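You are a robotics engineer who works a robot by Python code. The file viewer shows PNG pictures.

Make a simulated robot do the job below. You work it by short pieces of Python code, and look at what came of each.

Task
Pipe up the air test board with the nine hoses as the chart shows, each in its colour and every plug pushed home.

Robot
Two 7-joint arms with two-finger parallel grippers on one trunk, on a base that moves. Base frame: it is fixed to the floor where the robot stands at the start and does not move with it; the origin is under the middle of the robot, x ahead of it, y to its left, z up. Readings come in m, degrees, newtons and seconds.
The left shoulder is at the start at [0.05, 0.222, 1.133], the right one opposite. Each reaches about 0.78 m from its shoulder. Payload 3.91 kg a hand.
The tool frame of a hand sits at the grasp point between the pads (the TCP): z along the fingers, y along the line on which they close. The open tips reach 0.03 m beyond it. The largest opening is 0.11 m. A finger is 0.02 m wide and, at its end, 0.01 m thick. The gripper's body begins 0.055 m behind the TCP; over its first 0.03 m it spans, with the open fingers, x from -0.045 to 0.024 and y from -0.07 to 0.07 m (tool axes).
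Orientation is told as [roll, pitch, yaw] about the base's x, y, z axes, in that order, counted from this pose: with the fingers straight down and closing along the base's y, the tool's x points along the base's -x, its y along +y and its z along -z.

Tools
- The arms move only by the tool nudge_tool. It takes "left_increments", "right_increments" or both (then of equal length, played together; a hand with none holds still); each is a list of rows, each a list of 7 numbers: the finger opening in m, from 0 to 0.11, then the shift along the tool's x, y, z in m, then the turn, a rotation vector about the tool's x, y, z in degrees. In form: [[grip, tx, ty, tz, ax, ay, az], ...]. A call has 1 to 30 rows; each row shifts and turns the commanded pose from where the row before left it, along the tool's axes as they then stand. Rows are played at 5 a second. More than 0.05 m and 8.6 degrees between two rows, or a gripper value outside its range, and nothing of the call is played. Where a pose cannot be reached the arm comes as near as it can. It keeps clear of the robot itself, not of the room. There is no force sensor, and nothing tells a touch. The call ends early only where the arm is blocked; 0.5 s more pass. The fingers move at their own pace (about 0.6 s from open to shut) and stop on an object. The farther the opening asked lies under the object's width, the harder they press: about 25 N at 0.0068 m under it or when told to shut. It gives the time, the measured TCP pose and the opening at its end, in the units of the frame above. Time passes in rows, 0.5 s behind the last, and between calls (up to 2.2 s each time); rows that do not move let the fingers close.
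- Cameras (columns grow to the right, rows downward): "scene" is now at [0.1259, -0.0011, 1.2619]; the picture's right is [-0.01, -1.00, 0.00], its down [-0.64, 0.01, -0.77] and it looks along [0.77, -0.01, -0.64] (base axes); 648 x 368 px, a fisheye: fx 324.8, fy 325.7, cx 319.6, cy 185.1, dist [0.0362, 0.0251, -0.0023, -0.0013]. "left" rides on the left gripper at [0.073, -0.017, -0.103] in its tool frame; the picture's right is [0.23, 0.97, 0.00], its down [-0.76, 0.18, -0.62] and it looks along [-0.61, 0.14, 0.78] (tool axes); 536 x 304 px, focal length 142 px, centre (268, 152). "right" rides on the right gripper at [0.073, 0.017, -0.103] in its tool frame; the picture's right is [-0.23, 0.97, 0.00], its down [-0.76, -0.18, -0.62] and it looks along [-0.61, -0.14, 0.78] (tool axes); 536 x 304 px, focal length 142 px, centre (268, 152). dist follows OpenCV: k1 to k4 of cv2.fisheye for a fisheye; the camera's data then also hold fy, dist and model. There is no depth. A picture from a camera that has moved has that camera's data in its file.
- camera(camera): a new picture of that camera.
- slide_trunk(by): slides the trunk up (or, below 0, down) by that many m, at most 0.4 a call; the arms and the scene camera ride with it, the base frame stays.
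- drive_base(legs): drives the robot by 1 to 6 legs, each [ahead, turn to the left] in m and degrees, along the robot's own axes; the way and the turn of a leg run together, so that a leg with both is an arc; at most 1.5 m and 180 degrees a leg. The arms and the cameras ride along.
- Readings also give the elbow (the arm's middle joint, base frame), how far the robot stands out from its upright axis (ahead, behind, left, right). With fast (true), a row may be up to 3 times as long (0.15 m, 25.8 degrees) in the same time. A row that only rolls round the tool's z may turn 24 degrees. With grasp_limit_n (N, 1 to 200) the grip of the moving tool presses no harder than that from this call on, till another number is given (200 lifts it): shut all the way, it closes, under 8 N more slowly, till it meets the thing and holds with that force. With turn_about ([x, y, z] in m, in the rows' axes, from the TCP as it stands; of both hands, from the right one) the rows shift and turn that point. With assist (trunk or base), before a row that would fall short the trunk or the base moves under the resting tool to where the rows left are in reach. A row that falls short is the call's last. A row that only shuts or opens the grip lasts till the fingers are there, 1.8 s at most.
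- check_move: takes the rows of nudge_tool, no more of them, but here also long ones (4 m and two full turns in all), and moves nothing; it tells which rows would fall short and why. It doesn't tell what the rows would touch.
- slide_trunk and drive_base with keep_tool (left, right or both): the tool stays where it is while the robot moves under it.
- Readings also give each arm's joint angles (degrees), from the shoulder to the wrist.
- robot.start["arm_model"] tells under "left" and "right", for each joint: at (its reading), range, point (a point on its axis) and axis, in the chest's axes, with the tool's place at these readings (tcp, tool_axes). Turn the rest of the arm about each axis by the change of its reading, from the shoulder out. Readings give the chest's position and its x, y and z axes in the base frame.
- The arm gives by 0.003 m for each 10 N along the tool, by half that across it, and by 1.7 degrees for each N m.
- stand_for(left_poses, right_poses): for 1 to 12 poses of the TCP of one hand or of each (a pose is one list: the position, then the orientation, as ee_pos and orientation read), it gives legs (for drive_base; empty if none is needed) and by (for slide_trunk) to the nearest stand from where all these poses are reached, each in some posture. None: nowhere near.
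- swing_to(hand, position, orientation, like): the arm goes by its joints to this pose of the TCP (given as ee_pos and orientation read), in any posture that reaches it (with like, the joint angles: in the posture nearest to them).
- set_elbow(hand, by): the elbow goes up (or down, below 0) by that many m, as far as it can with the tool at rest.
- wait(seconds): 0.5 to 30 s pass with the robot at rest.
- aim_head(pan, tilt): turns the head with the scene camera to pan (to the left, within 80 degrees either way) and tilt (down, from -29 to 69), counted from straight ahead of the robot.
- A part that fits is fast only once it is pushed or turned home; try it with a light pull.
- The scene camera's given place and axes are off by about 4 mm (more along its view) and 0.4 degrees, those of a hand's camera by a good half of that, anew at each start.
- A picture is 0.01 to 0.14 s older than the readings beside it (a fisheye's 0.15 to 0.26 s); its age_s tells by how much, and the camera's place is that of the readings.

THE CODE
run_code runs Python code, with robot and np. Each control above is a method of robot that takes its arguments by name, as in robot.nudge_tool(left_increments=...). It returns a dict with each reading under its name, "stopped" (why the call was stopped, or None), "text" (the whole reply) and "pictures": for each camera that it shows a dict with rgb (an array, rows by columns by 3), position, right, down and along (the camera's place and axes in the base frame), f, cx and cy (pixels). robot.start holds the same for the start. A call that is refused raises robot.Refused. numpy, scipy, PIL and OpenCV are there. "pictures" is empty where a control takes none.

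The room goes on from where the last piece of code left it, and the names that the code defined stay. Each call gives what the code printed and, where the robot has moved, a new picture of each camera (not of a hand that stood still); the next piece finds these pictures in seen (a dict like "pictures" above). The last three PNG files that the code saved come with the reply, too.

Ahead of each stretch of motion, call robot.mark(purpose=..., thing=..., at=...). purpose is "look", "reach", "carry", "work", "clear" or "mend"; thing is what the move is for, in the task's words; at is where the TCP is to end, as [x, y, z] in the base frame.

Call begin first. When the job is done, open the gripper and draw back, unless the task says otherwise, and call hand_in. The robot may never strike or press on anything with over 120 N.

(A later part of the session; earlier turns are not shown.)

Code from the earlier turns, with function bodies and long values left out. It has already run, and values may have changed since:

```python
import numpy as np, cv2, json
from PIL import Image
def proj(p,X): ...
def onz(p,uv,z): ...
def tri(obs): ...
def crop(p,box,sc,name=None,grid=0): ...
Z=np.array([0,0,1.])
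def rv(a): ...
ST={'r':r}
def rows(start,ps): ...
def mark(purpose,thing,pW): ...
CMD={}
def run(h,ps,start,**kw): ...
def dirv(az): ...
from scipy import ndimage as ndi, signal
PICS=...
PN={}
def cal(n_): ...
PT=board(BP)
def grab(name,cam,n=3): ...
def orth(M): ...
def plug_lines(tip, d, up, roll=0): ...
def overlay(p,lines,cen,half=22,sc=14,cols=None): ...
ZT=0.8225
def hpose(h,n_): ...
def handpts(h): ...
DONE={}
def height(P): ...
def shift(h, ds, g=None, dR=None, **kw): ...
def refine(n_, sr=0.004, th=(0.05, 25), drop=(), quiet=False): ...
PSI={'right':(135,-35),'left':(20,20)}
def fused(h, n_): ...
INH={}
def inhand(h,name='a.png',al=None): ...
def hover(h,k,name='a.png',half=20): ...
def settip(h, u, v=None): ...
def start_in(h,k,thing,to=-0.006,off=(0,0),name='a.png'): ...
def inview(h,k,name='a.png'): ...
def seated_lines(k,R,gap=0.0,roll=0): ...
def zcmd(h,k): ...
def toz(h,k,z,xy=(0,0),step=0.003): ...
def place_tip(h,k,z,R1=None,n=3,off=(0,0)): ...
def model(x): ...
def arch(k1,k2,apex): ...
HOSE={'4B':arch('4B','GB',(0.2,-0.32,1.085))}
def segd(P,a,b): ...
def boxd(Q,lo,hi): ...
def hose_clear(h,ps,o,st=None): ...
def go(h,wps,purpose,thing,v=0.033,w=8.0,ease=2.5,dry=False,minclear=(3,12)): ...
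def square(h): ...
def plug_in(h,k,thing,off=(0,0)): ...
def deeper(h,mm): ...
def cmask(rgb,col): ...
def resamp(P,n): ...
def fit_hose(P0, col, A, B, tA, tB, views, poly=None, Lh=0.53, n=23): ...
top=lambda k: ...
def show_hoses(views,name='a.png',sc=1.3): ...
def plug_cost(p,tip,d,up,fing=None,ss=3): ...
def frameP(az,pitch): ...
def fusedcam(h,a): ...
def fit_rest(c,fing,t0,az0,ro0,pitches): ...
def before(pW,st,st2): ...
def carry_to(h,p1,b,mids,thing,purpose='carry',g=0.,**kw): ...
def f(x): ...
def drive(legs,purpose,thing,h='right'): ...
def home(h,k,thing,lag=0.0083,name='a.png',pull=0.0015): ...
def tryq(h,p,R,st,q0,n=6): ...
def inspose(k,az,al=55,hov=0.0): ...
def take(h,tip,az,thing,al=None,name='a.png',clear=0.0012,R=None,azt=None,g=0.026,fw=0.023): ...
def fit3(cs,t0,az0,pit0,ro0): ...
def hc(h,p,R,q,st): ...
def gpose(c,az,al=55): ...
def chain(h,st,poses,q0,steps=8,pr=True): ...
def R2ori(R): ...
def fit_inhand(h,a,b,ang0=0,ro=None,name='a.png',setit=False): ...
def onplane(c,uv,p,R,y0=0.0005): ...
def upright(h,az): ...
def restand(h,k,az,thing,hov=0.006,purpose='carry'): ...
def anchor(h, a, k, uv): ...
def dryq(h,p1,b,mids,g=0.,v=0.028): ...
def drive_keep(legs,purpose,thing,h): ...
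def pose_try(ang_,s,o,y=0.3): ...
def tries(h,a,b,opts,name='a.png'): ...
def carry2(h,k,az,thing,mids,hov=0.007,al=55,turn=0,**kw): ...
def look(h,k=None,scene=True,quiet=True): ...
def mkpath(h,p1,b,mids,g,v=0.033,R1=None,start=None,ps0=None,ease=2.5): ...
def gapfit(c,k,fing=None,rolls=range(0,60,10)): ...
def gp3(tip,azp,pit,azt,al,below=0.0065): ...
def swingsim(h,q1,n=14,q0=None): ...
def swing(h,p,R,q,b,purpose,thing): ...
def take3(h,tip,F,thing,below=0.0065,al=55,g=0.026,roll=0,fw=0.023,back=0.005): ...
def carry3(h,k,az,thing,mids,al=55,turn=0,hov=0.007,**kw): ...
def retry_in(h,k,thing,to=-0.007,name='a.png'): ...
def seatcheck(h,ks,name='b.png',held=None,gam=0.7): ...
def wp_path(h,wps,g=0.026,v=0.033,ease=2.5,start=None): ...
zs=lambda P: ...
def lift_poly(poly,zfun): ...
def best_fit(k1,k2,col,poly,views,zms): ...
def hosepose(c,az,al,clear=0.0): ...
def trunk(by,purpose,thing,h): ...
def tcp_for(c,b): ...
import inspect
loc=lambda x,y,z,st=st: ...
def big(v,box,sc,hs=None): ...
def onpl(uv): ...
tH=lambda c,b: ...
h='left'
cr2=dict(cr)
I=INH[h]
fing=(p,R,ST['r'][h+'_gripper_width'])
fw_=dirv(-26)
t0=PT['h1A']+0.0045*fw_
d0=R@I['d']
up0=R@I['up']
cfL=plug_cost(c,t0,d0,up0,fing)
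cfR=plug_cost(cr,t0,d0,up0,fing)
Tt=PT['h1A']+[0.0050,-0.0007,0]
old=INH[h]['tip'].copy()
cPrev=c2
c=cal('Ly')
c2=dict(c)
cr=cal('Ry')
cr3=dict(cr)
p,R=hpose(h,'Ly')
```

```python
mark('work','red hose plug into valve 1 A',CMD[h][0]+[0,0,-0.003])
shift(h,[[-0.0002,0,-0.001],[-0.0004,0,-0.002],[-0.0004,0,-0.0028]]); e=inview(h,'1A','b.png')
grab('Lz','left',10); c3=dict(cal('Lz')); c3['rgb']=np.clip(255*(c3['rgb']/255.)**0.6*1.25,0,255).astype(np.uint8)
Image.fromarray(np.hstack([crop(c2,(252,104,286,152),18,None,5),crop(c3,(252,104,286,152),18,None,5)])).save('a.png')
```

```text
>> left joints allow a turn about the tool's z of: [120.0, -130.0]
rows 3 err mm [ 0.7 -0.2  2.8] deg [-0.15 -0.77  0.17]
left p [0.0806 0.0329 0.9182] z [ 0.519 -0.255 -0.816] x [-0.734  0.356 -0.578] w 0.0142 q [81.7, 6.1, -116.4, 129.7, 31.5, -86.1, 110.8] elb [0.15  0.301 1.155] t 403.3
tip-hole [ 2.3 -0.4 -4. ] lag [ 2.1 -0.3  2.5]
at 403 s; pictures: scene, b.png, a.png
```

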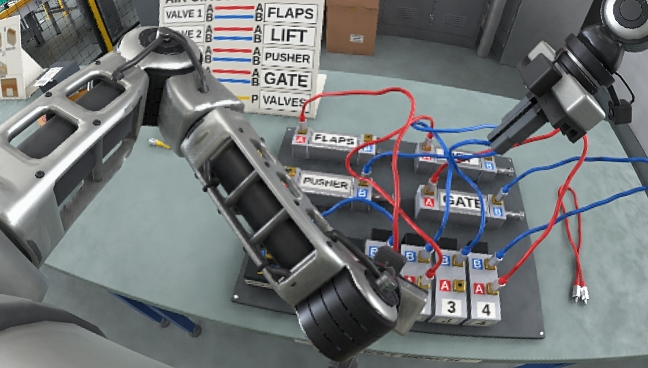

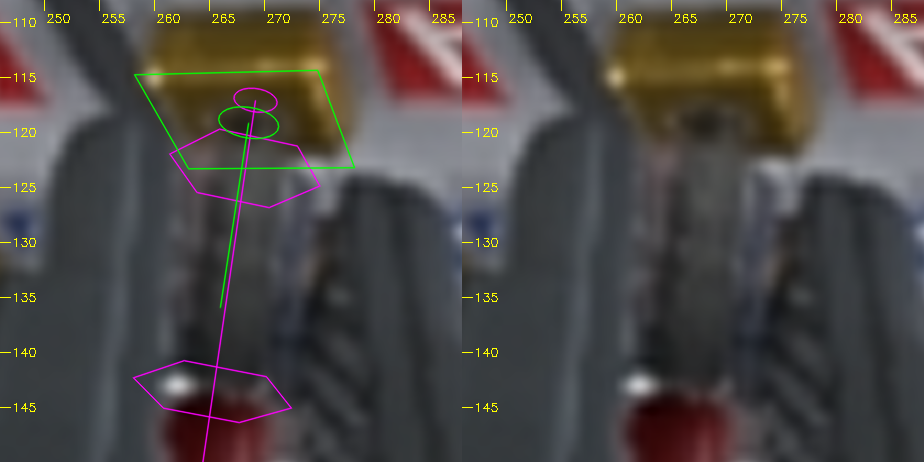

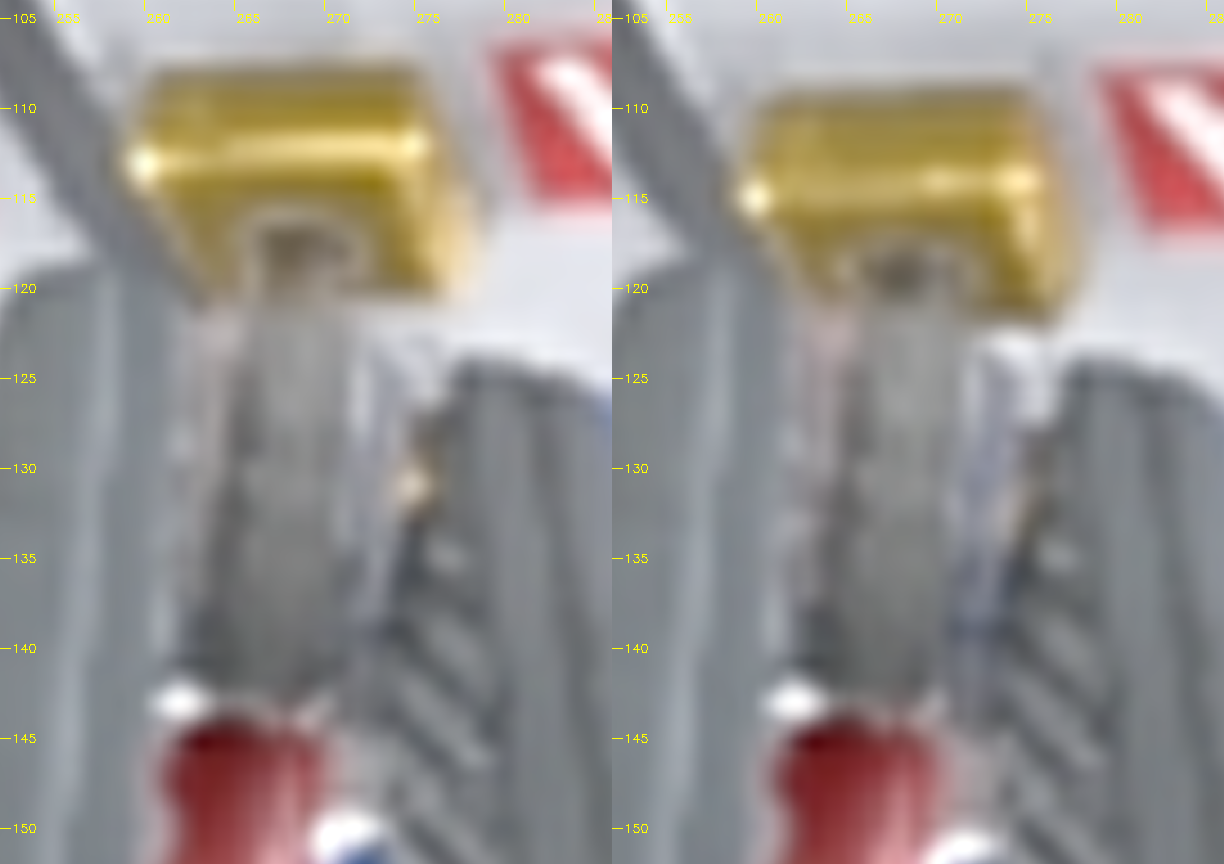

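```python
INH[h]['tip']=INH[h]['tip']-0.0013*INH[h]['d']
shift_=None
home(h,'1A','red hose',lag=0.0088,name='a.png'); seatcheck(h,['1A','2A'],'b.png')
```

```text
>> left joints allow a turn about the tool's z of: [120.0, -130.0]
rows 9 err mm [ 0.5  0.3 -2.5] deg [ 0.39  0.52 -0.09]
left p [0.0804 0.0333 0.9119] z [ 0.499 -0.25  -0.83 ] x [-0.746  0.365 -0.558] w 0.0142 q [81.8, 6.0, -116.8, 129.1, 32.6, -84.8, 110.6] elb [0.149 0.302 1.152] t 405.3
tip-hole [  0.1  -0.  -10.3] lag [ 0.9 -0.2 -3.7]
1A roll 10 gap 0.5 [19.  18.7 18.4 18.3 18.4 18.6 19. ]
2A roll 10 gap 1.5 [26.4 25.8 25.3 25.  24.8 24.8 24.9]
11 marks
at 405 s; pictures: scene, left, a.png, b.png
```

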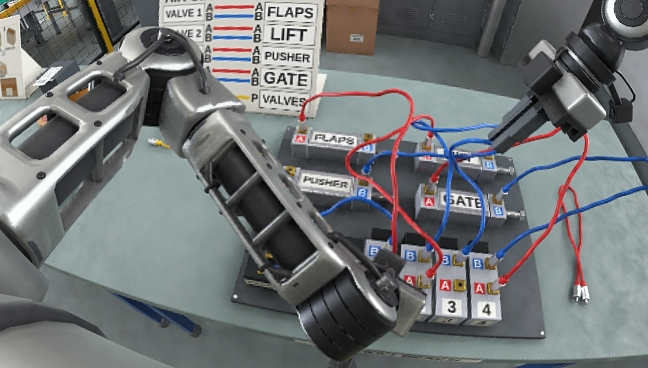

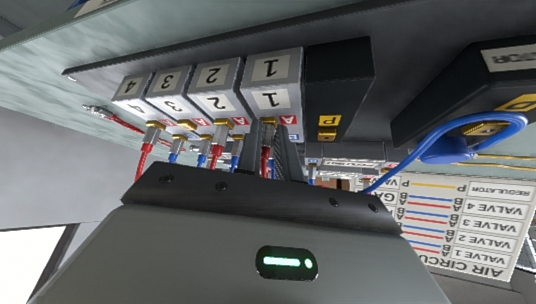

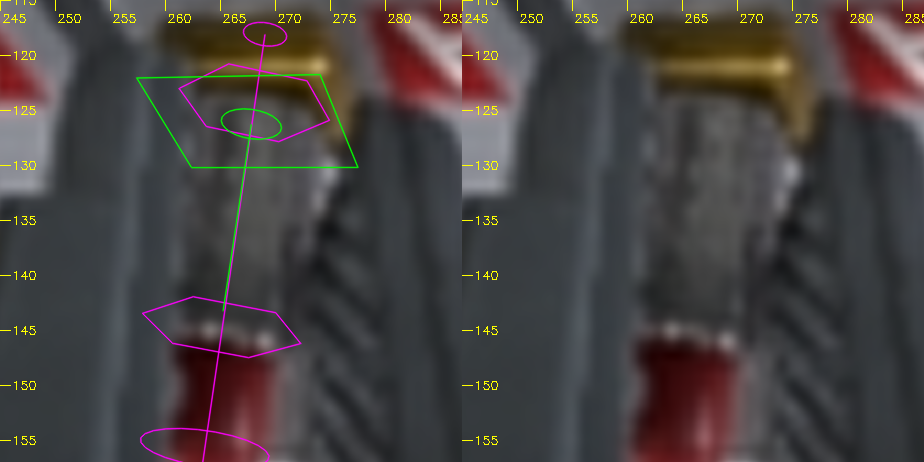

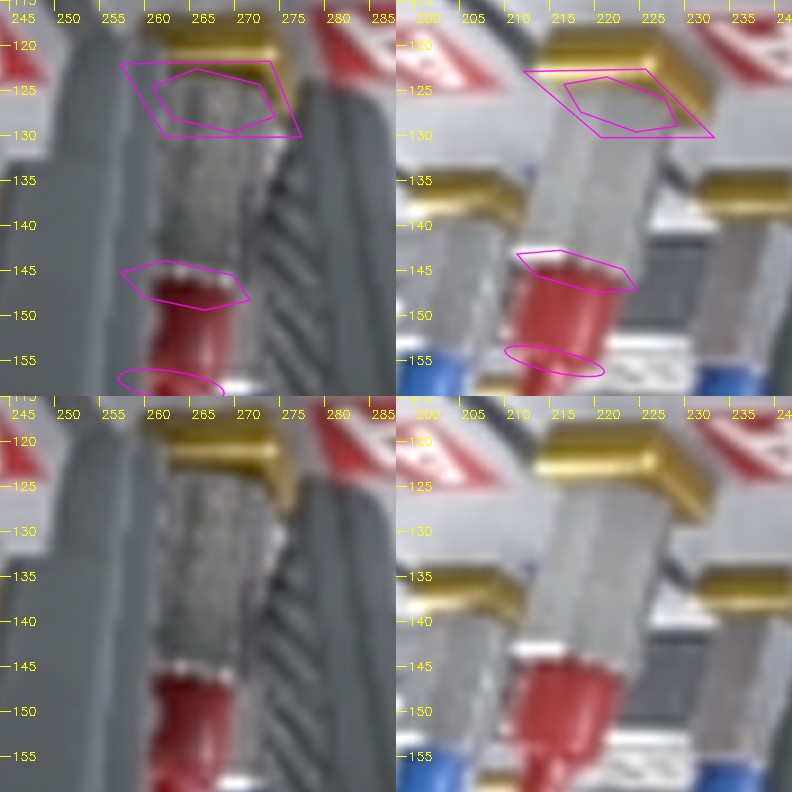

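```python
p,R=CMD[h]; p1=p+[0.0005,0,-0.003]; e=p1-0.018*R[:,2]+[0,0,0.05]; mark('clear','plug in port valve 1 A',e)
ps=[(p1,R,0.0),(p1,R,0.026)]+[(p1+(e-p1)*t,R,0.026) for t in(0.12,0.4,0.75,1.0)]; DONE['1A']=True
tx=robot.check_move(left_increments=rows(CMD[h],ps))['text']; print(tx)
if 'every row' in tx:
    run(h,ps,(p,R)); a,b2=look(h); CMD[h]=fused(h,a)[:2]; a2,_=look('right',scene=False); cL=cal(a); cS=cal(b2); cR=cal(a2); print(a,b2,a2)
    Image.fromarray(np.hstack([big(cS,(280,70,460,270),4.5,()),big(cR,(170,70,370,270),4.5,())])).save('a.png'); seatcheck(h,['1A','1B','2A'],'b.png')
```

```text
every row is in reach
>> left joints allow a turn about the tool's z of: [170.0, -100.0]
rows 6 err mm [-0.3 -0.3  1.3] deg [ 0.43  0.06 -0.02]
left p [0.071  0.0374 0.9775] z [ 0.506 -0.248 -0.826] x [-0.742  0.364 -0.564] w 0.0263 q [87.7, 6.7, -106.8, 136.2, 43.3, -91.1, 109.7] elb [0.156 0.303 1.189] t 407.1
L132 S132 R133
1A roll 10 gap 2 [27.5 27.1 26.6 26.1 25.7 25.3 25. ]
1B roll 10 gap 1.5 [30.9 30.5 30.1 29.8 29.3 29.1 29.1]
2A roll 10 gap 2 [25.1 24.4 23.8 23.3 23.  22.7 22.6]
14 marks
at 407 s; pictures: scene, left, a.png, b.png
```

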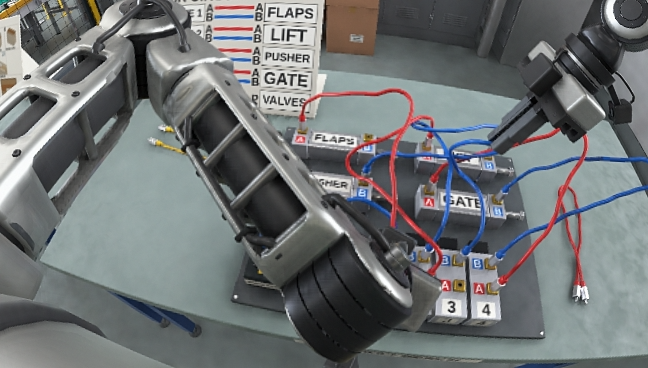

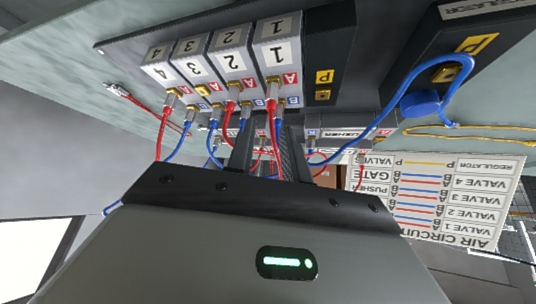

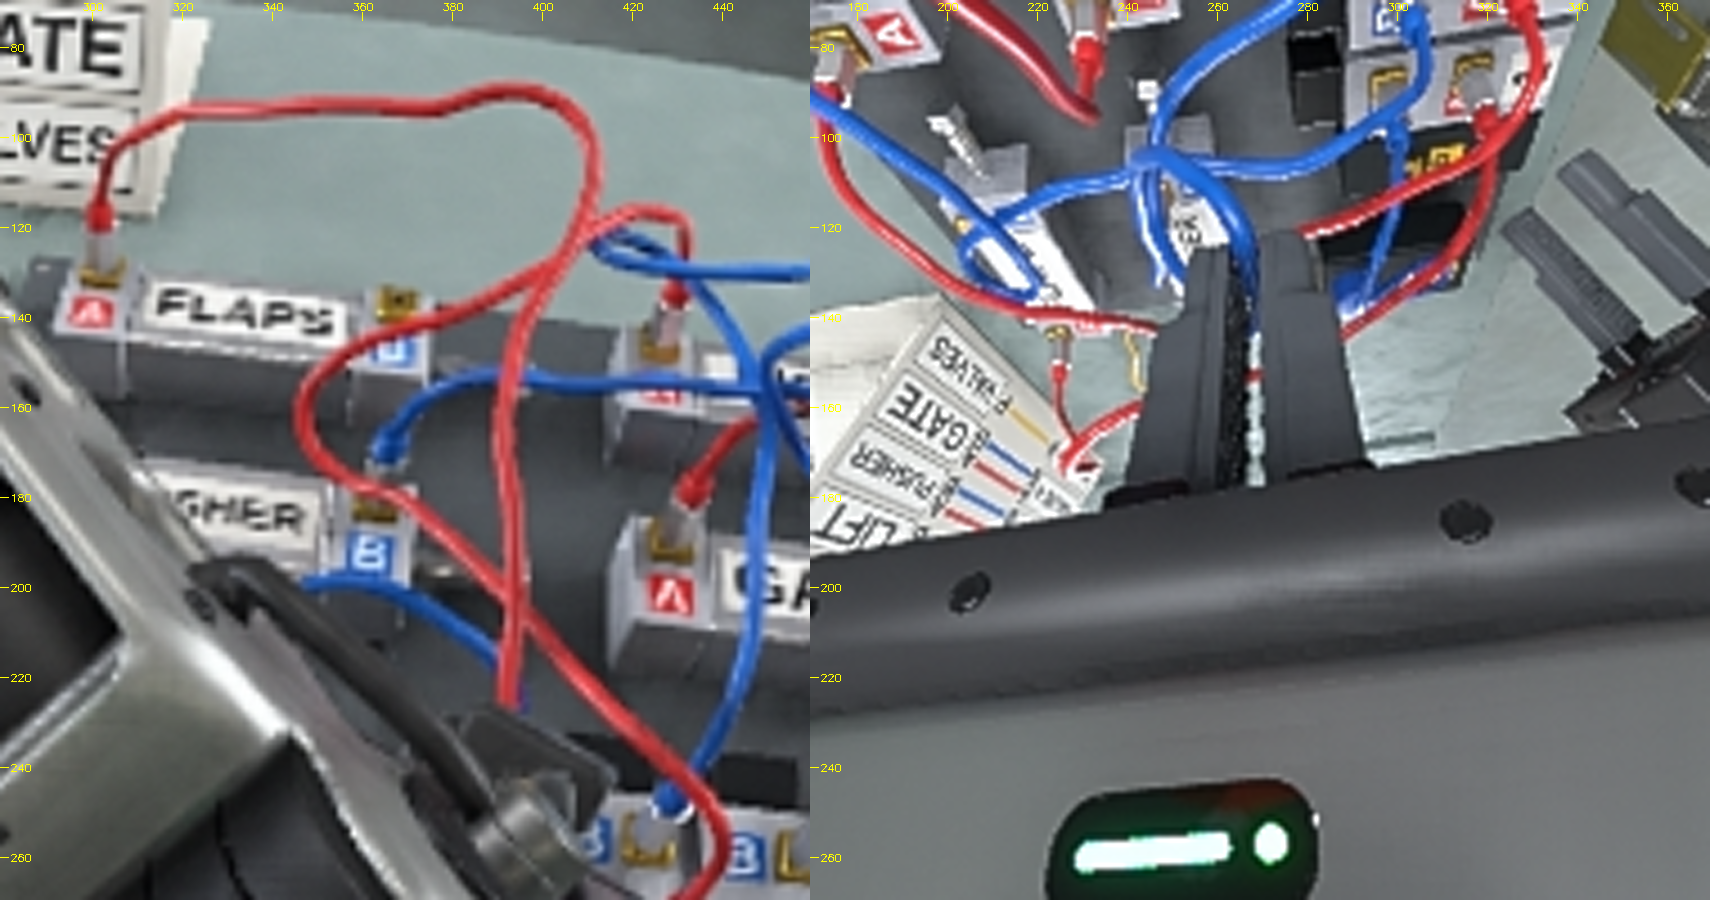

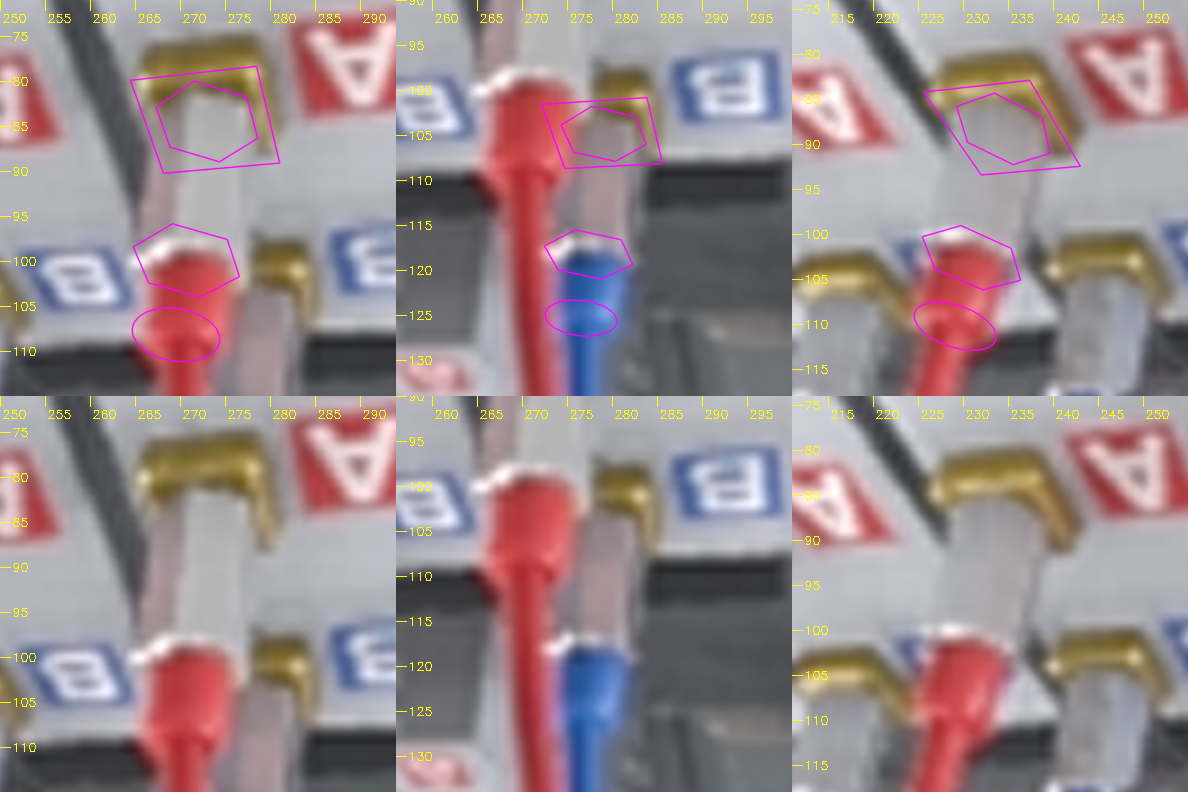

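```python
def boot_h(c,k,col):
    X=PT['h'+k]; n=c['position']-X; n[2]=0; n/=np.linalg.norm(n); s=np.cross(Z,n); zs=np.arange(0.012,0.034,0.0002); img=c['rgb'].astype(float)
    ch=(img[...,0]-img[...,1]) if col=='r' else (img[...,2]-img[...,0]) if col=='b' else ((img[...,0]+img[...,1])/2-img[...,2]); pr=0
    for a_ in(-0.3,0,0.3):
        uv=proj(c,X+0.006*(np.cos(a_)*n+np.sin(a_)*s)+np.outer(zs,Z)); pr=pr+ndi.map_coordinates(ch,[uv[:,1],uv[:,0]],order=1)/3
    lo=np.median(pr[(zs>0.014)&(zs<0.020)]); hi=np.median(pr[(zs>0.028)&(zs<0.033)]); i=np.where((pr>(lo+hi)/2)&(zs>0.018))[0]
    return round(zs[i[0]]*1e3,1) if len(i) and hi-lo>25 else None
COL={k:('r' if k[1]=='A' else 'b' if k[1]=='B' else 'y') for k in ['1A','1B','2A','2B','3A','3B','4A','4B','FA','FB','LA','LB','PA','PB','GA','GB','RP','VP']}
for n_ in('X','L132','L122','L112','S132','S124','R133','R115'):
    c=cal(n_); o={}
    for k in DONE:
        uv=proj(c,PT['h'+k]+[0,0,0.024])
        if 5<uv[0]<c['rgb'].shape[1]-5 and 5<uv[1]<c['rgb'].shape[0]-5:
            v=boot_h(c,k,COL[k])
            if v: o[k]=float(v)
    print(n_,o)
```

```text
X {'4B': 26.4, 'GB': 25.4, '4A': 26.0, 'GA': 25.2, '2B': 25.0, 'PB': 24.6, '3B': 26.2, 'LA': 25.2, '2A': 25.8, 'FA': 25.0, '1B': 27.2, '1A': 27.4}
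L132 {'4B': 26.4, 'GB': 25.4, '4A': 26.0, 'GA': 25.2, '2B': 25.0, 'PB': 24.4, '3B': 26.2, 'LA': 25.0, '2A': 25.8, 'FA': 24.8, '1B': 27.2, '1A': 27.4}
L122 {'4B': 26.0, 'GB': 26.4, '4A': 25.6, 'GA': 24.4, 'LB': 22.2, '2B': 25.2, 'PB': 24.0, '3B': 25.6, 'LA': 26.2, '2A': 25.6, 'FA': 24.6, '1B': 26.8}
L112 {'4B': 25.4, 'GB': 25.6, '4A': 25.8, '2B': 25.4, 'PB': 25.6, '3B': 25.0, '2A': 25.6, 'FA': 25.4, '1B': 23.0}
S132 {'4B': 27.0, 'GB': 25.6, '4A': 26.8, 'GA': 25.2, 'LB': 22.8, '2B': 25.8, 'PB': 24.4, '3B': 26.4, 'LA': 24.6, 'FA': 24.8}
S124 {'4B': 27.0, 'GB': 26.0, '4A': 26.8, 'GA': 25.0, 'LB': 24.4, '2B': 25.8, 'PB': 23.8, '3B': 26.2, 'LA': 24.6, '2A': 26.2, 'FA': 24.8, '1B': 27.6}
R133 {'GA': 25.4, '2B': 25.0, 'PB': 22.4, '3B': 23.4, 'LA': 22.8, '2A': 24.2, 'FA': 25.6, '1A': 26.0}
R115 {'GA': 25.2, '2B': 24.8, '3B': 23.8, 'LA': 22.2, '2A': 24.0, 'FA': 26.0}
at 407 s; pictures: none, as the robot has not moved
```

```python
cS1=cal('S129') if 'S129' in PICS else cS
polyA=np.array([(301.5,116),(303,106),(308,98),(320,94),(350,93),(377,93),(395,89),(406,94),(411,108),(408,122),(398,138),(392,158),(392,180),(394,205),(393,225),(394,245),(394,262)],float)
views=[cS,cR,cL]
res=[]
for zm in(0.98,1.02,1.06):
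    P0=lift_poly(polyA,lambda t:0.916+(zm-0.916)*np.sin(np.pi*t)**0.6); P0[0]=top('FA'); P0[-1]=top('1A')
    P=fit_hose(P0,'r',top('FA'),top('1A'),Z,Z,views,(cS,polyA)); print(zm,P[::3].round(3).tolist()); res.append(P)
HOSE['1A']=res[1]
Image.fromarray(np.hstack([big(cS,(280,70,460,270),3.4,('1A',)),big(cR,(170,70,370,270),3.4,('1A',)),big(cL,(230,50,400,250),3.4,('1A',))])).save('a.png')
```

```text
0.98 [[0.383, 0.206, 0.916], [0.383, 0.19, 0.953], [0.387, 0.154, 0.968], [0.394, 0.114, 0.971], [0.399, 0.074, 0.975], [0.394, 0.035, 0.985], [0.364, 0.012, 0.983], [0.324, 0.015, 0.982], [0.285, 0.029, 0.983], [0.247, 0.038, 0.977], [0.208, 0.036, 0.964], [0.169, 0.031, 0.952], [0.13, 0.027, 0.941], [0.1, 0.024, 0.916]]
1.02 [[0.383, 0.206, 0.916], [0.374, 0.195, 0.954], [0.364, 0.167, 0.98], [0.36, 0.129, 0.992], [0.362, 0.089, 0.998], [0.36, 0.05, 1.009], [0.336, 0.021, 1.013], [0.296, 0.02, 1.008], [0.258, 0.034, 1.005], [0.219, 0.043, 1.003], [0.179, 0.041, 0.997], [0.142, 0.036, 0.981], [0.114, 0.03, 0.953], [0.1, 0.024, 0.916]]
1.06 [[0.383, 0.206, 0.916], [0.374, 0.196, 0.953], [0.354, 0.178, 0.983], [0.339, 0.148, 1.005], [0.332, 0.11, 1.015], [0.332, 0.071, 1.024], [0.323, 0.034, 1.032], [0.287, 0.023, 1.027], [0.25, 0.034, 1.017], [0.213, 0.043, 1.006], [0.174, 0.041, 0.997], [0.137, 0.037, 0.983], [0.111, 0.03, 0.954], [0.1, 0.024, 0.916]]
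at 407 s; pictures: a.png
```

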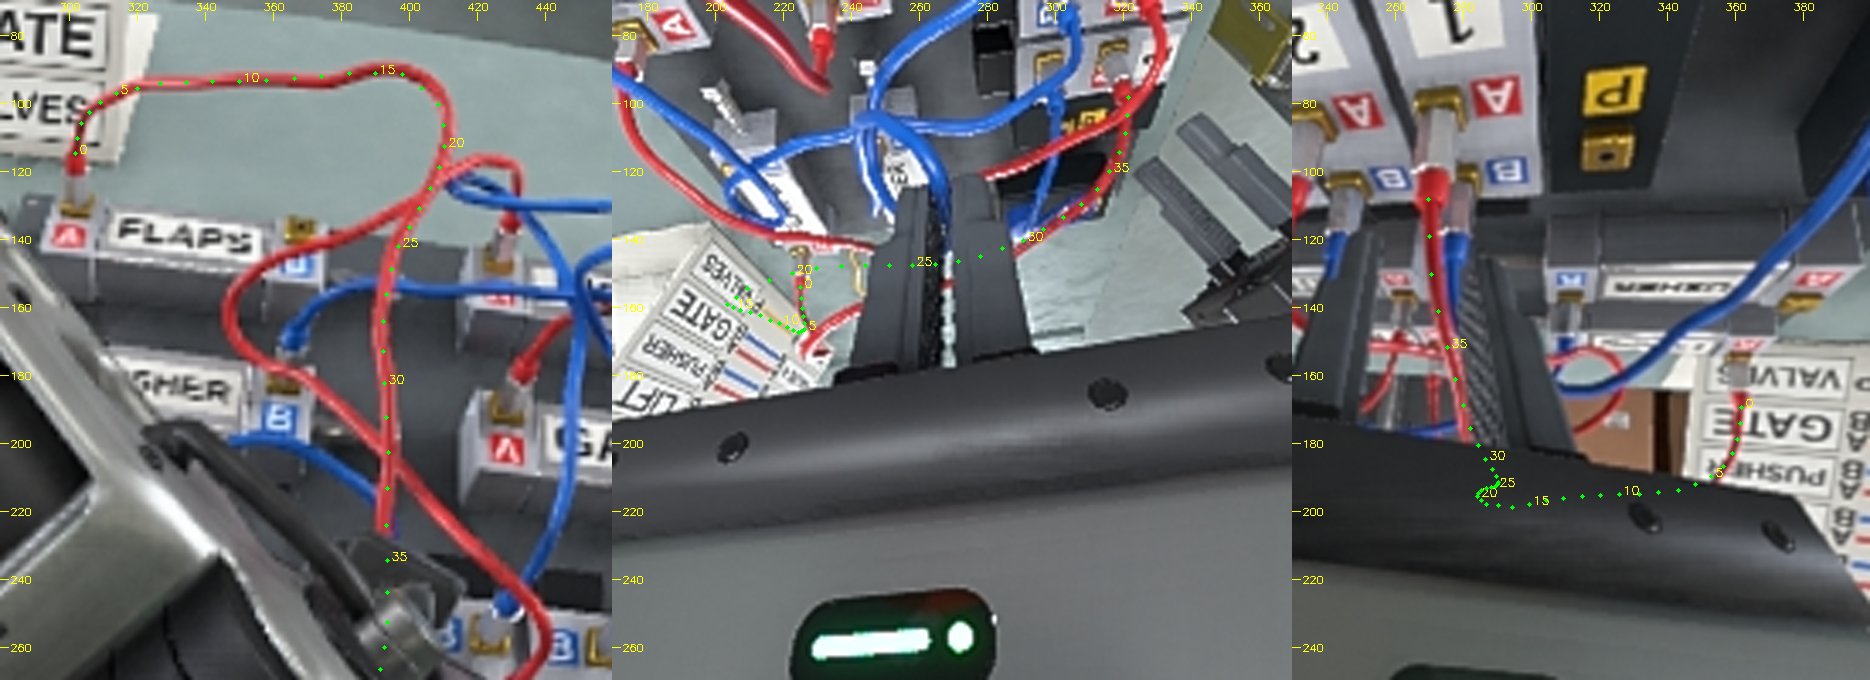

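```python
HOSE['1A']=res[2]
tB0=np.array([0.3185,0.366,0.827]); azB0=45; pitB0=12
gP,gR=gp3(tB0,azB0,pitB0,azB0,55); pre=gP-0.024*gR[:,2]+[0,0,0.020]; b=(azB0,55-pitB0)
ps=wp_path(h,[((0.105,0.12,1.01),(132,-14)),((0.175,0.24,1.02),(92,12)),((0.25,0.305,0.96),(55,36)),(pre,gR)],g=0.022,v=0.033)
tx=robot.check_move(left_increments=rows(CMD[h],ps))['text']; print(tx)
if 'every row' in tx:
    mark('reach','blue hose plug',gP); run(h,ps,CMD[h]); PSI[h]=b
    a1,b1=look(h); c1,p,R=fusedcam(h,a1); CMD[h]=(p,R); f1=(p,R,ST['r'][h+'_gripper_width']); print(a1,b1)
    Image.fromarray(big(c1,(220,85,330,180),9,())).save('a.png')
```

```text
left rows 21 clear [40 27] [[87, 9, -106, 137, 44, -90, 107], [95, 33, -98, 135, 77, -76, 59], [97, 42, -97, 124, 93, -87, 11], [98, 42, -102, 116, 86, -98, -22], [93, 41, -111, 114, 59, -97, -45], [79, 42, -111, 107, 35, -89, -54], [79, 42, -111, 107, 35, -89, -54]] 0.0001
to hoses: hand [16, 31, 60, 71, 88, 111, 101, 88, 83, 47, 26] arm [180, 189, 201, 209, 212, 212, 203, 181, 157, 124, 108]
every row is in reach
>> left joints allow a turn about the tool's z of: [130.0, -300.0]
rows 21 err mm [-1.5  1.1 -1.3] deg [-0.25  0.04  0.41]
left p [0.2793 0.3293 0.8904] z [ 0.478  0.483 -0.734] x [0.514 0.524 0.679] w 0.0222 q [89.4, 38.3, -125.2, 107.0, 41.2, -82.9, -46.4] elb [0.107 0.465 1.192] t 411.8
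L134 S134
at 412 s; pictures: scene, left, a.png
```

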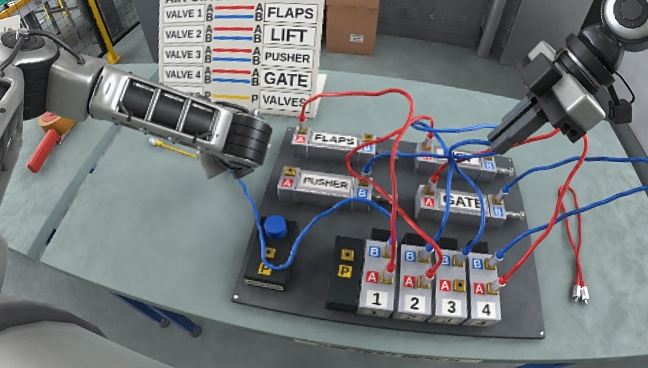

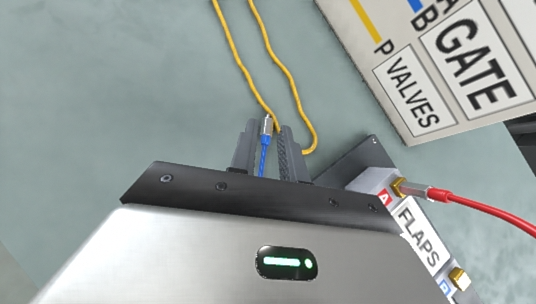

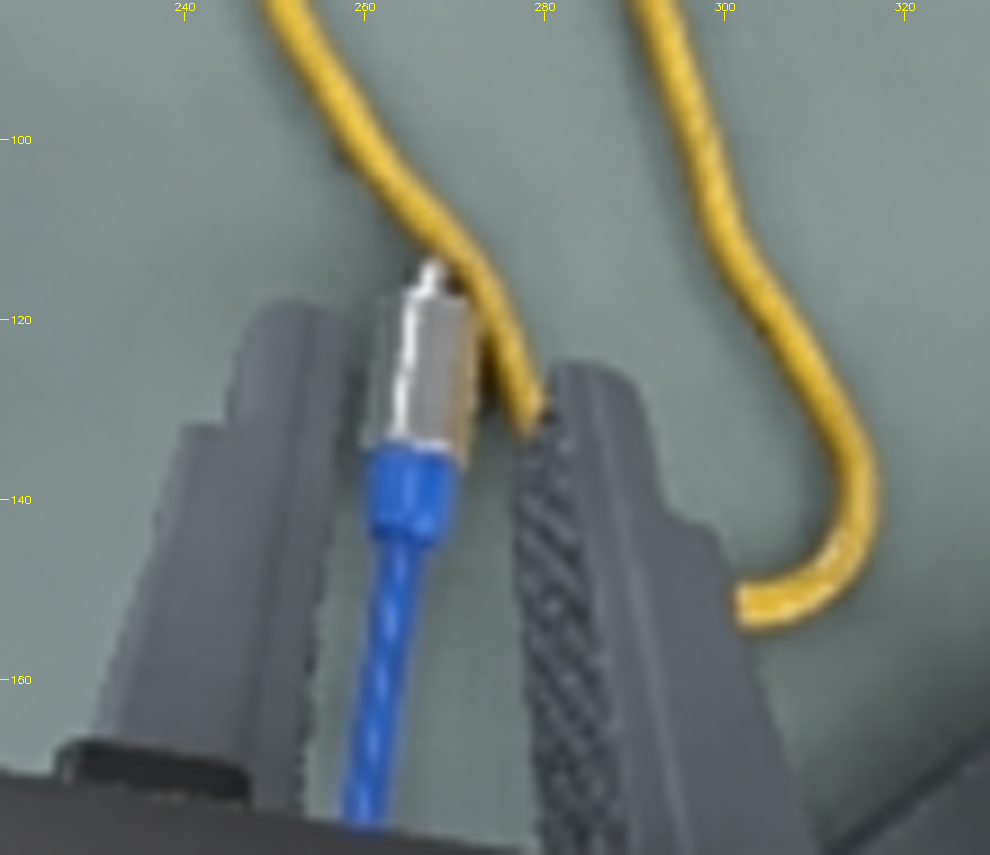

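```python
T=onz(c1,(267.3,113.2),0.827); B=onz(c1,(265,134),0.838); azg=np.degrees(np.arctan2(*(T-B)[1::-1])); print(T,B,azg)
out=fit_rest(c1,f1,T,azg,15,(4,8,12,16,20))
cS=cal(b1); cL=cal('L132')
for uv1,uv2 in [((264.2,145),None)]: pass
# the hose just behind the plug, from this picture and the head's
pl=resamp(np.array([(232,171),(236,176),(241,183),(246,191),(250,199)],float),100)[0]
Image.fromarray(np.hstack([crop(cS,(215,160,275,220),12,None,5),crop(cL,(425,95,485,155),12,None,5)])).save('a.png')
for uv in[(277,126),(279,133),(273,118)]:
    X=onz(c1,uv,ZT+0.003); rel=X-(T-0.023*dirv(azg)); print('yellow ahead',round(rel@dirv(azg)*1e3,1),'left',round(rel@dirv(azg+90)*1e3,1))
```

```text
[0.317  0.3654 0.827 ] [0.2957 0.3429 0.838 ] 46.43897805119243
4 20.2 [0.3165 0.3662 0.8294] 49.9 11
8 20.55 [0.3158 0.3655 0.8289] 49.7 11
12 20.6 [0.3147 0.3652 0.8283] 50.0 16
16 20.81 [0.3151 0.3634 0.8278] 47.4 8
20 21.5 [0.3129 0.3642 0.8273] 50.8 16
yellow ahead 8.6 left -16.1
yellow ahead -0.5 left -20.3
yellow ahead 18.5 left -8.9
at 412 s; pictures: a.png
```

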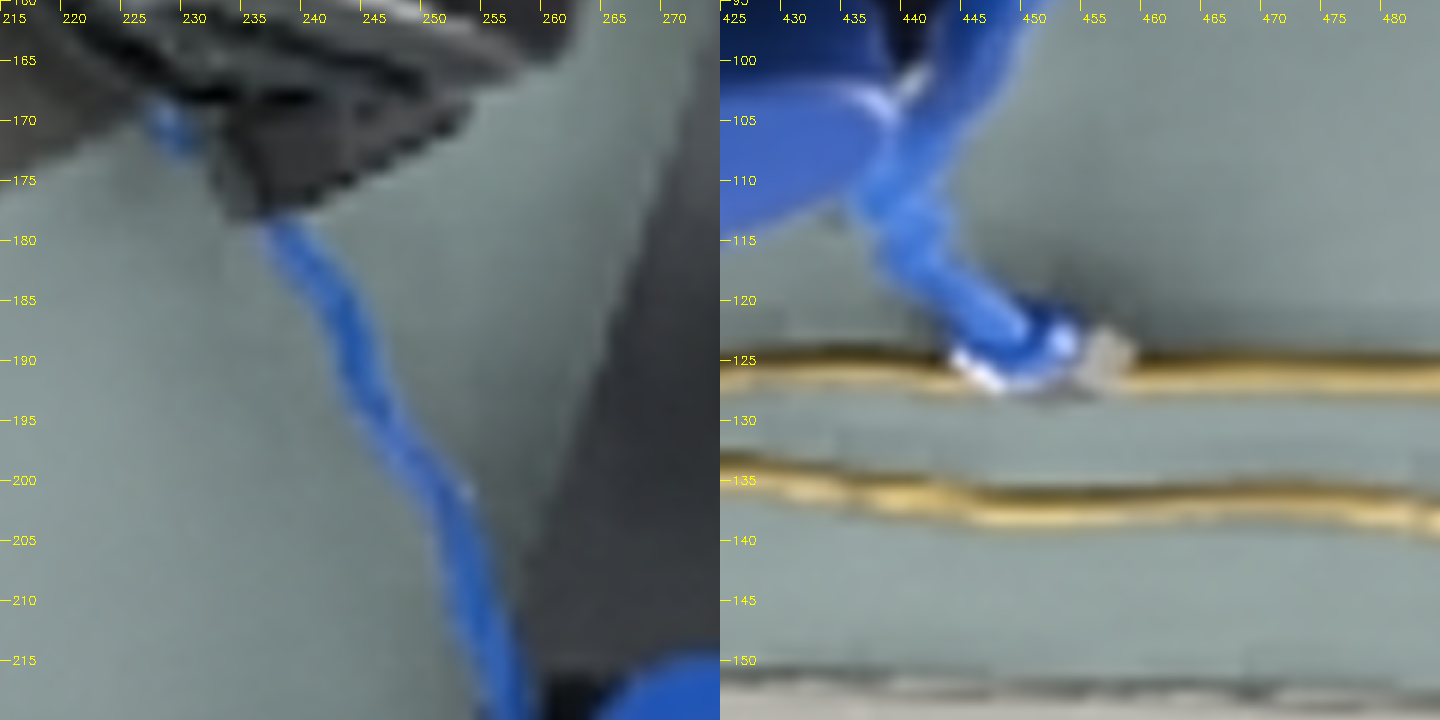

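```python
def cen_px(c,uv,col,r=7):
    u,v=int(round(uv[0])),int(round(uv[1])); im=c['rgb'][v-r:v+r+1,u-r:u+r+1].astype(float); w=np.clip(im[...,2]-im[...,0]-30,0,None); yy,xx=np.mgrid[v-r:v+r+1,u-r:u+r+1]; return (xx*w).sum()/w.sum(),(yy*w).sum()/w.sum()
Xb,e=tri([(c1,(264.8,139.3)),(cL,(449.3,123.0))]); print(Xb,e,proj(cS,Xb))
Xb2,e=tri([(c1,(264.8,139.3)),(cL,(449.3,123.0)),(cal('S124'),(230,168))]); print(Xb2,e)
LL=[];ims=[]
for pit in(8,14,20):
    z=ZT+0.0071-0.008*np.sin(np.radians(pit)); t=onz(c1,(267.3,113.4),z); F=frameP(48,pit); L=plug_lines(t,F[:,0],F[:,2],-15)
    ims.append(np.vstack([overlay(c1,L,t-0.022*F[:,0],22,10),overlay(cL,L,t-0.022*F[:,0],14,15.72)[:440,:440]])); print(pit,t,(t-0.038*F[:,0]).round(4))
Image.fromarray(np.hstack(ims)).save('a.png')
```

```text
[0.2931 0.3377 0.8312] [[0.1, 0.0], [0.1, -0.0]] [230.9385 169.9875]
[0.2934 0.3382 0.8319] [[0.2, -0.5], [0.4, 0.3], [0.4, 0.6]]
8 [0.3164 0.3648 0.8285] [0.2912 0.3369 0.8338]
14 [0.3166 0.365  0.8277] [0.292  0.3376 0.8369]
20 [0.3169 0.3652 0.8269] [0.293  0.3386 0.8399]
at 412 s; pictures: a.png
```

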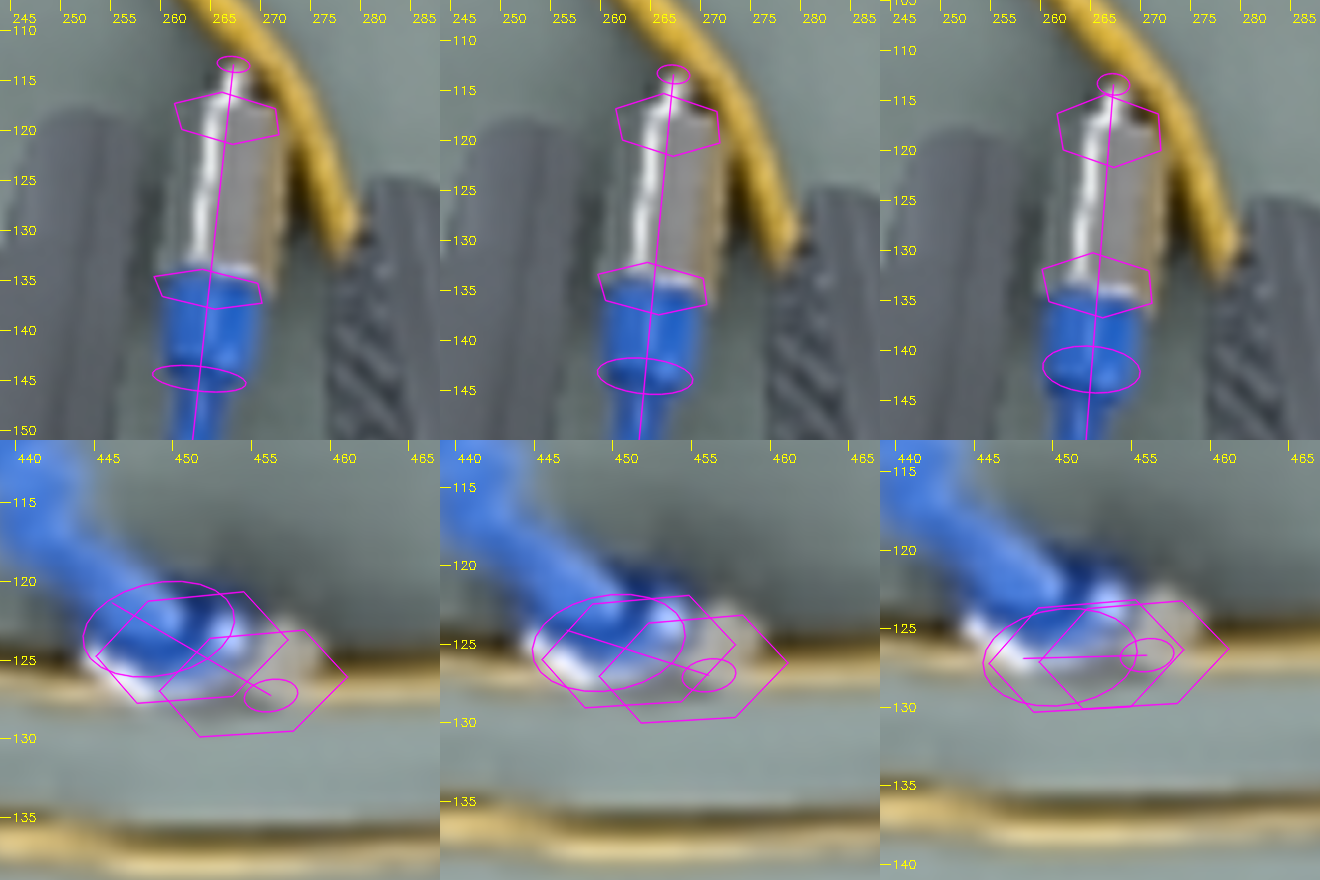

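```python
src=inspect.getsource(take3).replace('def take3(','def take4(').replace("(gP+[0,0,0.012]-back*F[:,0],gR,g),(gP,gR,g)]","(gP+[0,0,0.016]-1.15*back*dirv(np.degrees(np.arctan2(F[1,0],F[0,0]))),gR,g),(gP+[0,0,0.002]-0.8*back*dirv(np.degrees(np.arctan2(F[1,0],F[0,0]))),gR,g),(gP,gR,g)]").replace('v=0.013','v=0.011')
exec(src)
pit=11; t=onz(c1,(267.5,113.5),ZT+0.0069-0.008*np.sin(np.radians(pit))); print(t)
take4(h,t,frameP(47.5,pit),'blue hose plug',below=0.0082,al=55,g=0.022,roll=15,fw=0.023,back=0.014)
```

```text
[0.3167 0.3647 0.8279]
clear [  2 -11]
NOT RUN every row is in reach
at 412 s; pictures: scene
```

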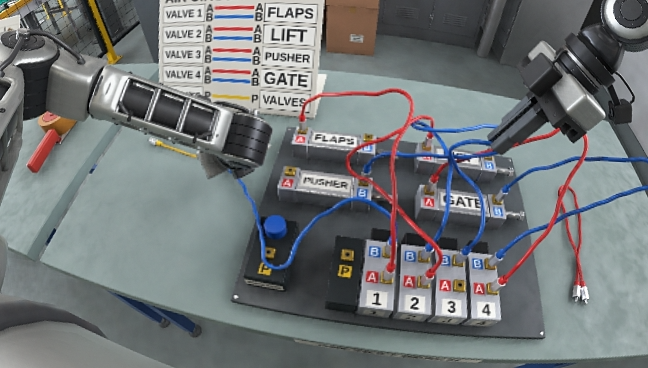

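```python
P=handpts(h)
for al_,azt in((55,47.5),(50,47.5),(55,38),(51,42)):
    gP,gR=gp3(t,47.5,pit,azt,al_,0.0082)
    for bk in(0,0.012):
        Qp=P@gR.T+gP-bk*dirv(azt); cl=Qp[:,2]-height(Qp); i=12+cl[12:].argmin()
        dx=np.maximum(np.maximum(0.235-Qp[:,0],Qp[:,0]-0.29),0); dy=np.maximum(Qp[:,1]-0.225,0); dz=np.maximum(Qp[:,2]-0.8805,0); D=np.sqrt(dx**2+dy**2+dz**2)
        print(al_,azt,bk,round(cl[i]*1e3),P[i],Qp[i].round(3),'dist to cylinder',round(D.min()*1e3),P[D.argmin()])
```

```text
55 47.5 0 6 [-0.045  0.075 -0.09 ] [0.282 0.216 0.886] dist to cylinder 6 [-0.045  0.075 -0.09 ]
55 47.5 0.012 6 [-0.045  0.05  -0.09 ] [0.256 0.224 0.886] dist to cylinder 1 [-0.045  0.075 -0.055]
50 47.5 0 15 [-0.045  0.075 -0.09 ] [0.286 0.221 0.895] dist to cylinder 15 [-0.045  0.075 -0.09 ]
50 47.5 0.012 15 [-0.045  0.075 -0.09 ] [0.278 0.212 0.895] dist to cylinder 4 [-0.045  0.075 -0.055]
55 38 0 6 [-0.045  0.075 -0.09 ] [0.261 0.221 0.886] dist to cylinder 6 [-0.045  0.075 -0.09 ]
55 38 0.012 6 [-0.045  0.075 -0.09 ] [0.252 0.214 0.886] dist to cylinder 4 [-0.045  0.075 -0.055]
51 42 0 13 [-0.045  0.075 -0.09 ] [0.273 0.222 0.894] dist to cylinder 12 [-0.045  0.075 -0.055]
51 42 0.012 13 [-0.045  0.075 -0.09 ] [0.264 0.214 0.894] dist to cylinder 4 [-0.045  0.075 -0.055]
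at 412 s; pictures: none, as the robot has not moved
```

```python
take4(h,t,frameP(47,pit),'blue hose plug',below=0.0082,al=49.5,g=0.022,roll=15,fw=0.023,back=0.0085)
```

```text
clear [ 2 16]
>> left joints allow a turn about the tool's z of: [130.0, -300.0]
rows 8 err mm [ 0.4  1.5 -0. ] deg [ 0.13 -0.01  0.01]
left p [0.2932 0.3406 0.8539] z [ 0.425  0.457 -0.782] x [0.533 0.571 0.624] w 0.0141 q [85.0, 37.8, -124.2, 98.3, 43.1, -75.5, -49.5] elb [0.109 0.461 1.173] t 413.8
in hand [10.5  0.  41.2] [0.649 0.    0.761] slid -0.5 -0.5 15 px [269.2 115.7] corner 1.5
at 414 s; pictures: scene, left, a.png
```

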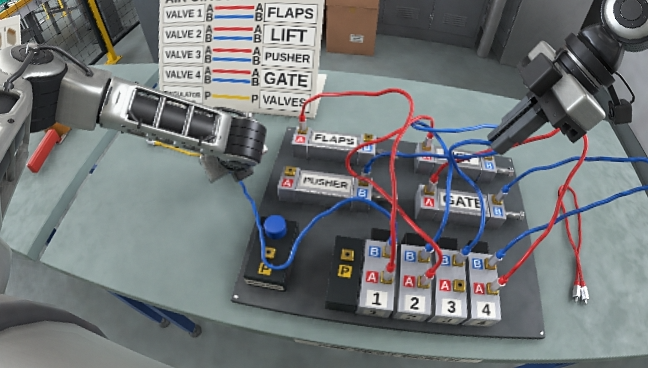

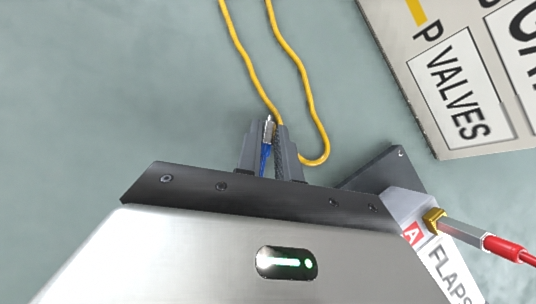

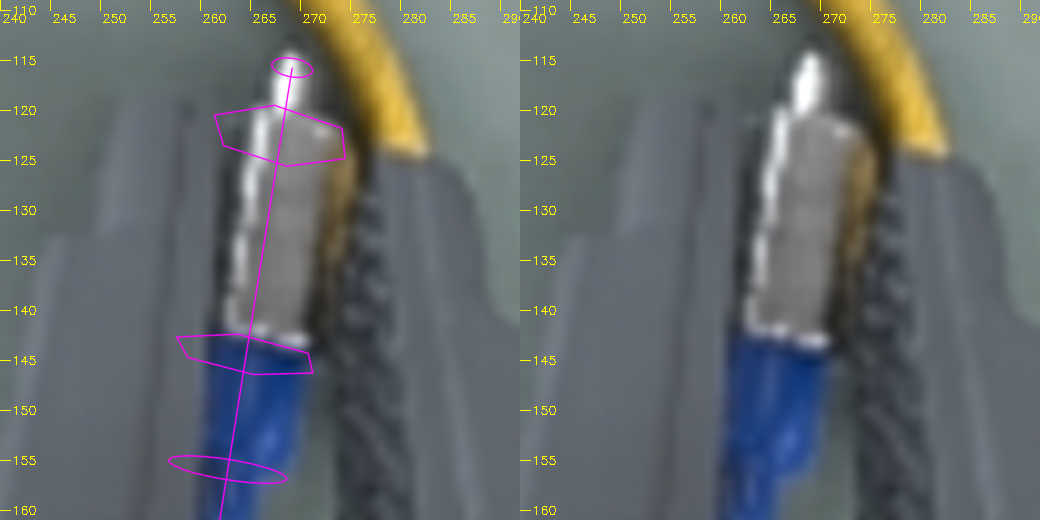

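```python
cS=cal('S134'); views=[cS,cal('R133'),cal('L134'),cal('L132')]
polyA=np.array([(301.5,116),(303,106),(308,98),(320,94),(350,93),(377,93),(395,89),(406,94),(411,108),(408,122),(398,138),(392,158),(392,180),(394,205),(394,228),(395,245),(392,262),(390,269)],float)
P0=lift_poly(polyA,lambda t:0.916+(1.07-0.916)*np.sin(np.pi*t)**0.6); P0[0]=top('FA'); P0[-1]=top('1A')
HOSE['1A']=fit_hose(P0,'r',top('FA'),top('1A'),Z,Z,views,(cS,polyA)); print(HOSE['1A'][::3].round(3).tolist())
Image.fromarray(np.hstack([big(cS,(280,70,460,290),3.1,('1A',)),big(views[1],(170,70,370,290),3.1,('1A',)),big(views[2],(336,84,536,304),3.1,('1A',))])).save('a.png')
HOSE_B=HOSE.pop('1B'); p0=CMD[h][0]; square(h)
mids=[(p0+[-0.004,0,0.055],(50,35)),((0.275,0.315,1.02),(68,14)),((0.30,0.22,1.105),(100,-15)),((0.365,0.10,1.10),(128,-37)),((0.06,),(133,-40.5))]
carry3(h,'FB',-47,'blue hose plug',mids,al=49.5,dry=True,v=0.028)
```

```text
[[0.383, 0.206, 0.916], [0.373, 0.196, 0.953], [0.355, 0.177, 0.983], [0.342, 0.146, 1.003], [0.334, 0.108, 1.015], [0.325, 0.072, 1.029], [0.312, 0.037, 1.042], [0.277, 0.024, 1.034], [0.242, 0.036, 1.019], [0.206, 0.044, 1.004], [0.167, 0.04, 0.994], [0.129, 0.035, 0.983], [0.103, 0.03, 0.955], [0.1, 0.024, 0.916]]
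end [0.3697 0.0881 0.9253]
[[83, 40, -120, 99, 42, -78, -52], [86, 47, -102, 106, 57, -90, -60], [94, 47, -89, 97, 88, -97, -52], [97, 42, -85, 89, 102, -88, -30], [94, 34, -85, 87, 94, -65, -3], [86, 30, -92, 88, 75, -47, 18], [77, 28, -96, 83, 67, -38, 20], [76, 27, -96, 83, 66, -38, 20]]
rows 26 clear [ 6 21] [0 0] sim end [ 76.  27. -96.  83.  66. -38.  20.] max err 0.0002
to hoses: hand [80, 80, 76, 90, 125, 113, 99, 76, 54, 36, 12, 0, -20] arm [117, 124, 150, 192, 233, 263, 271, 252, 227, 183, 130, 81, 52]
NOT RUN: every row is in reach
at 414 s; pictures: scene, a.png
```

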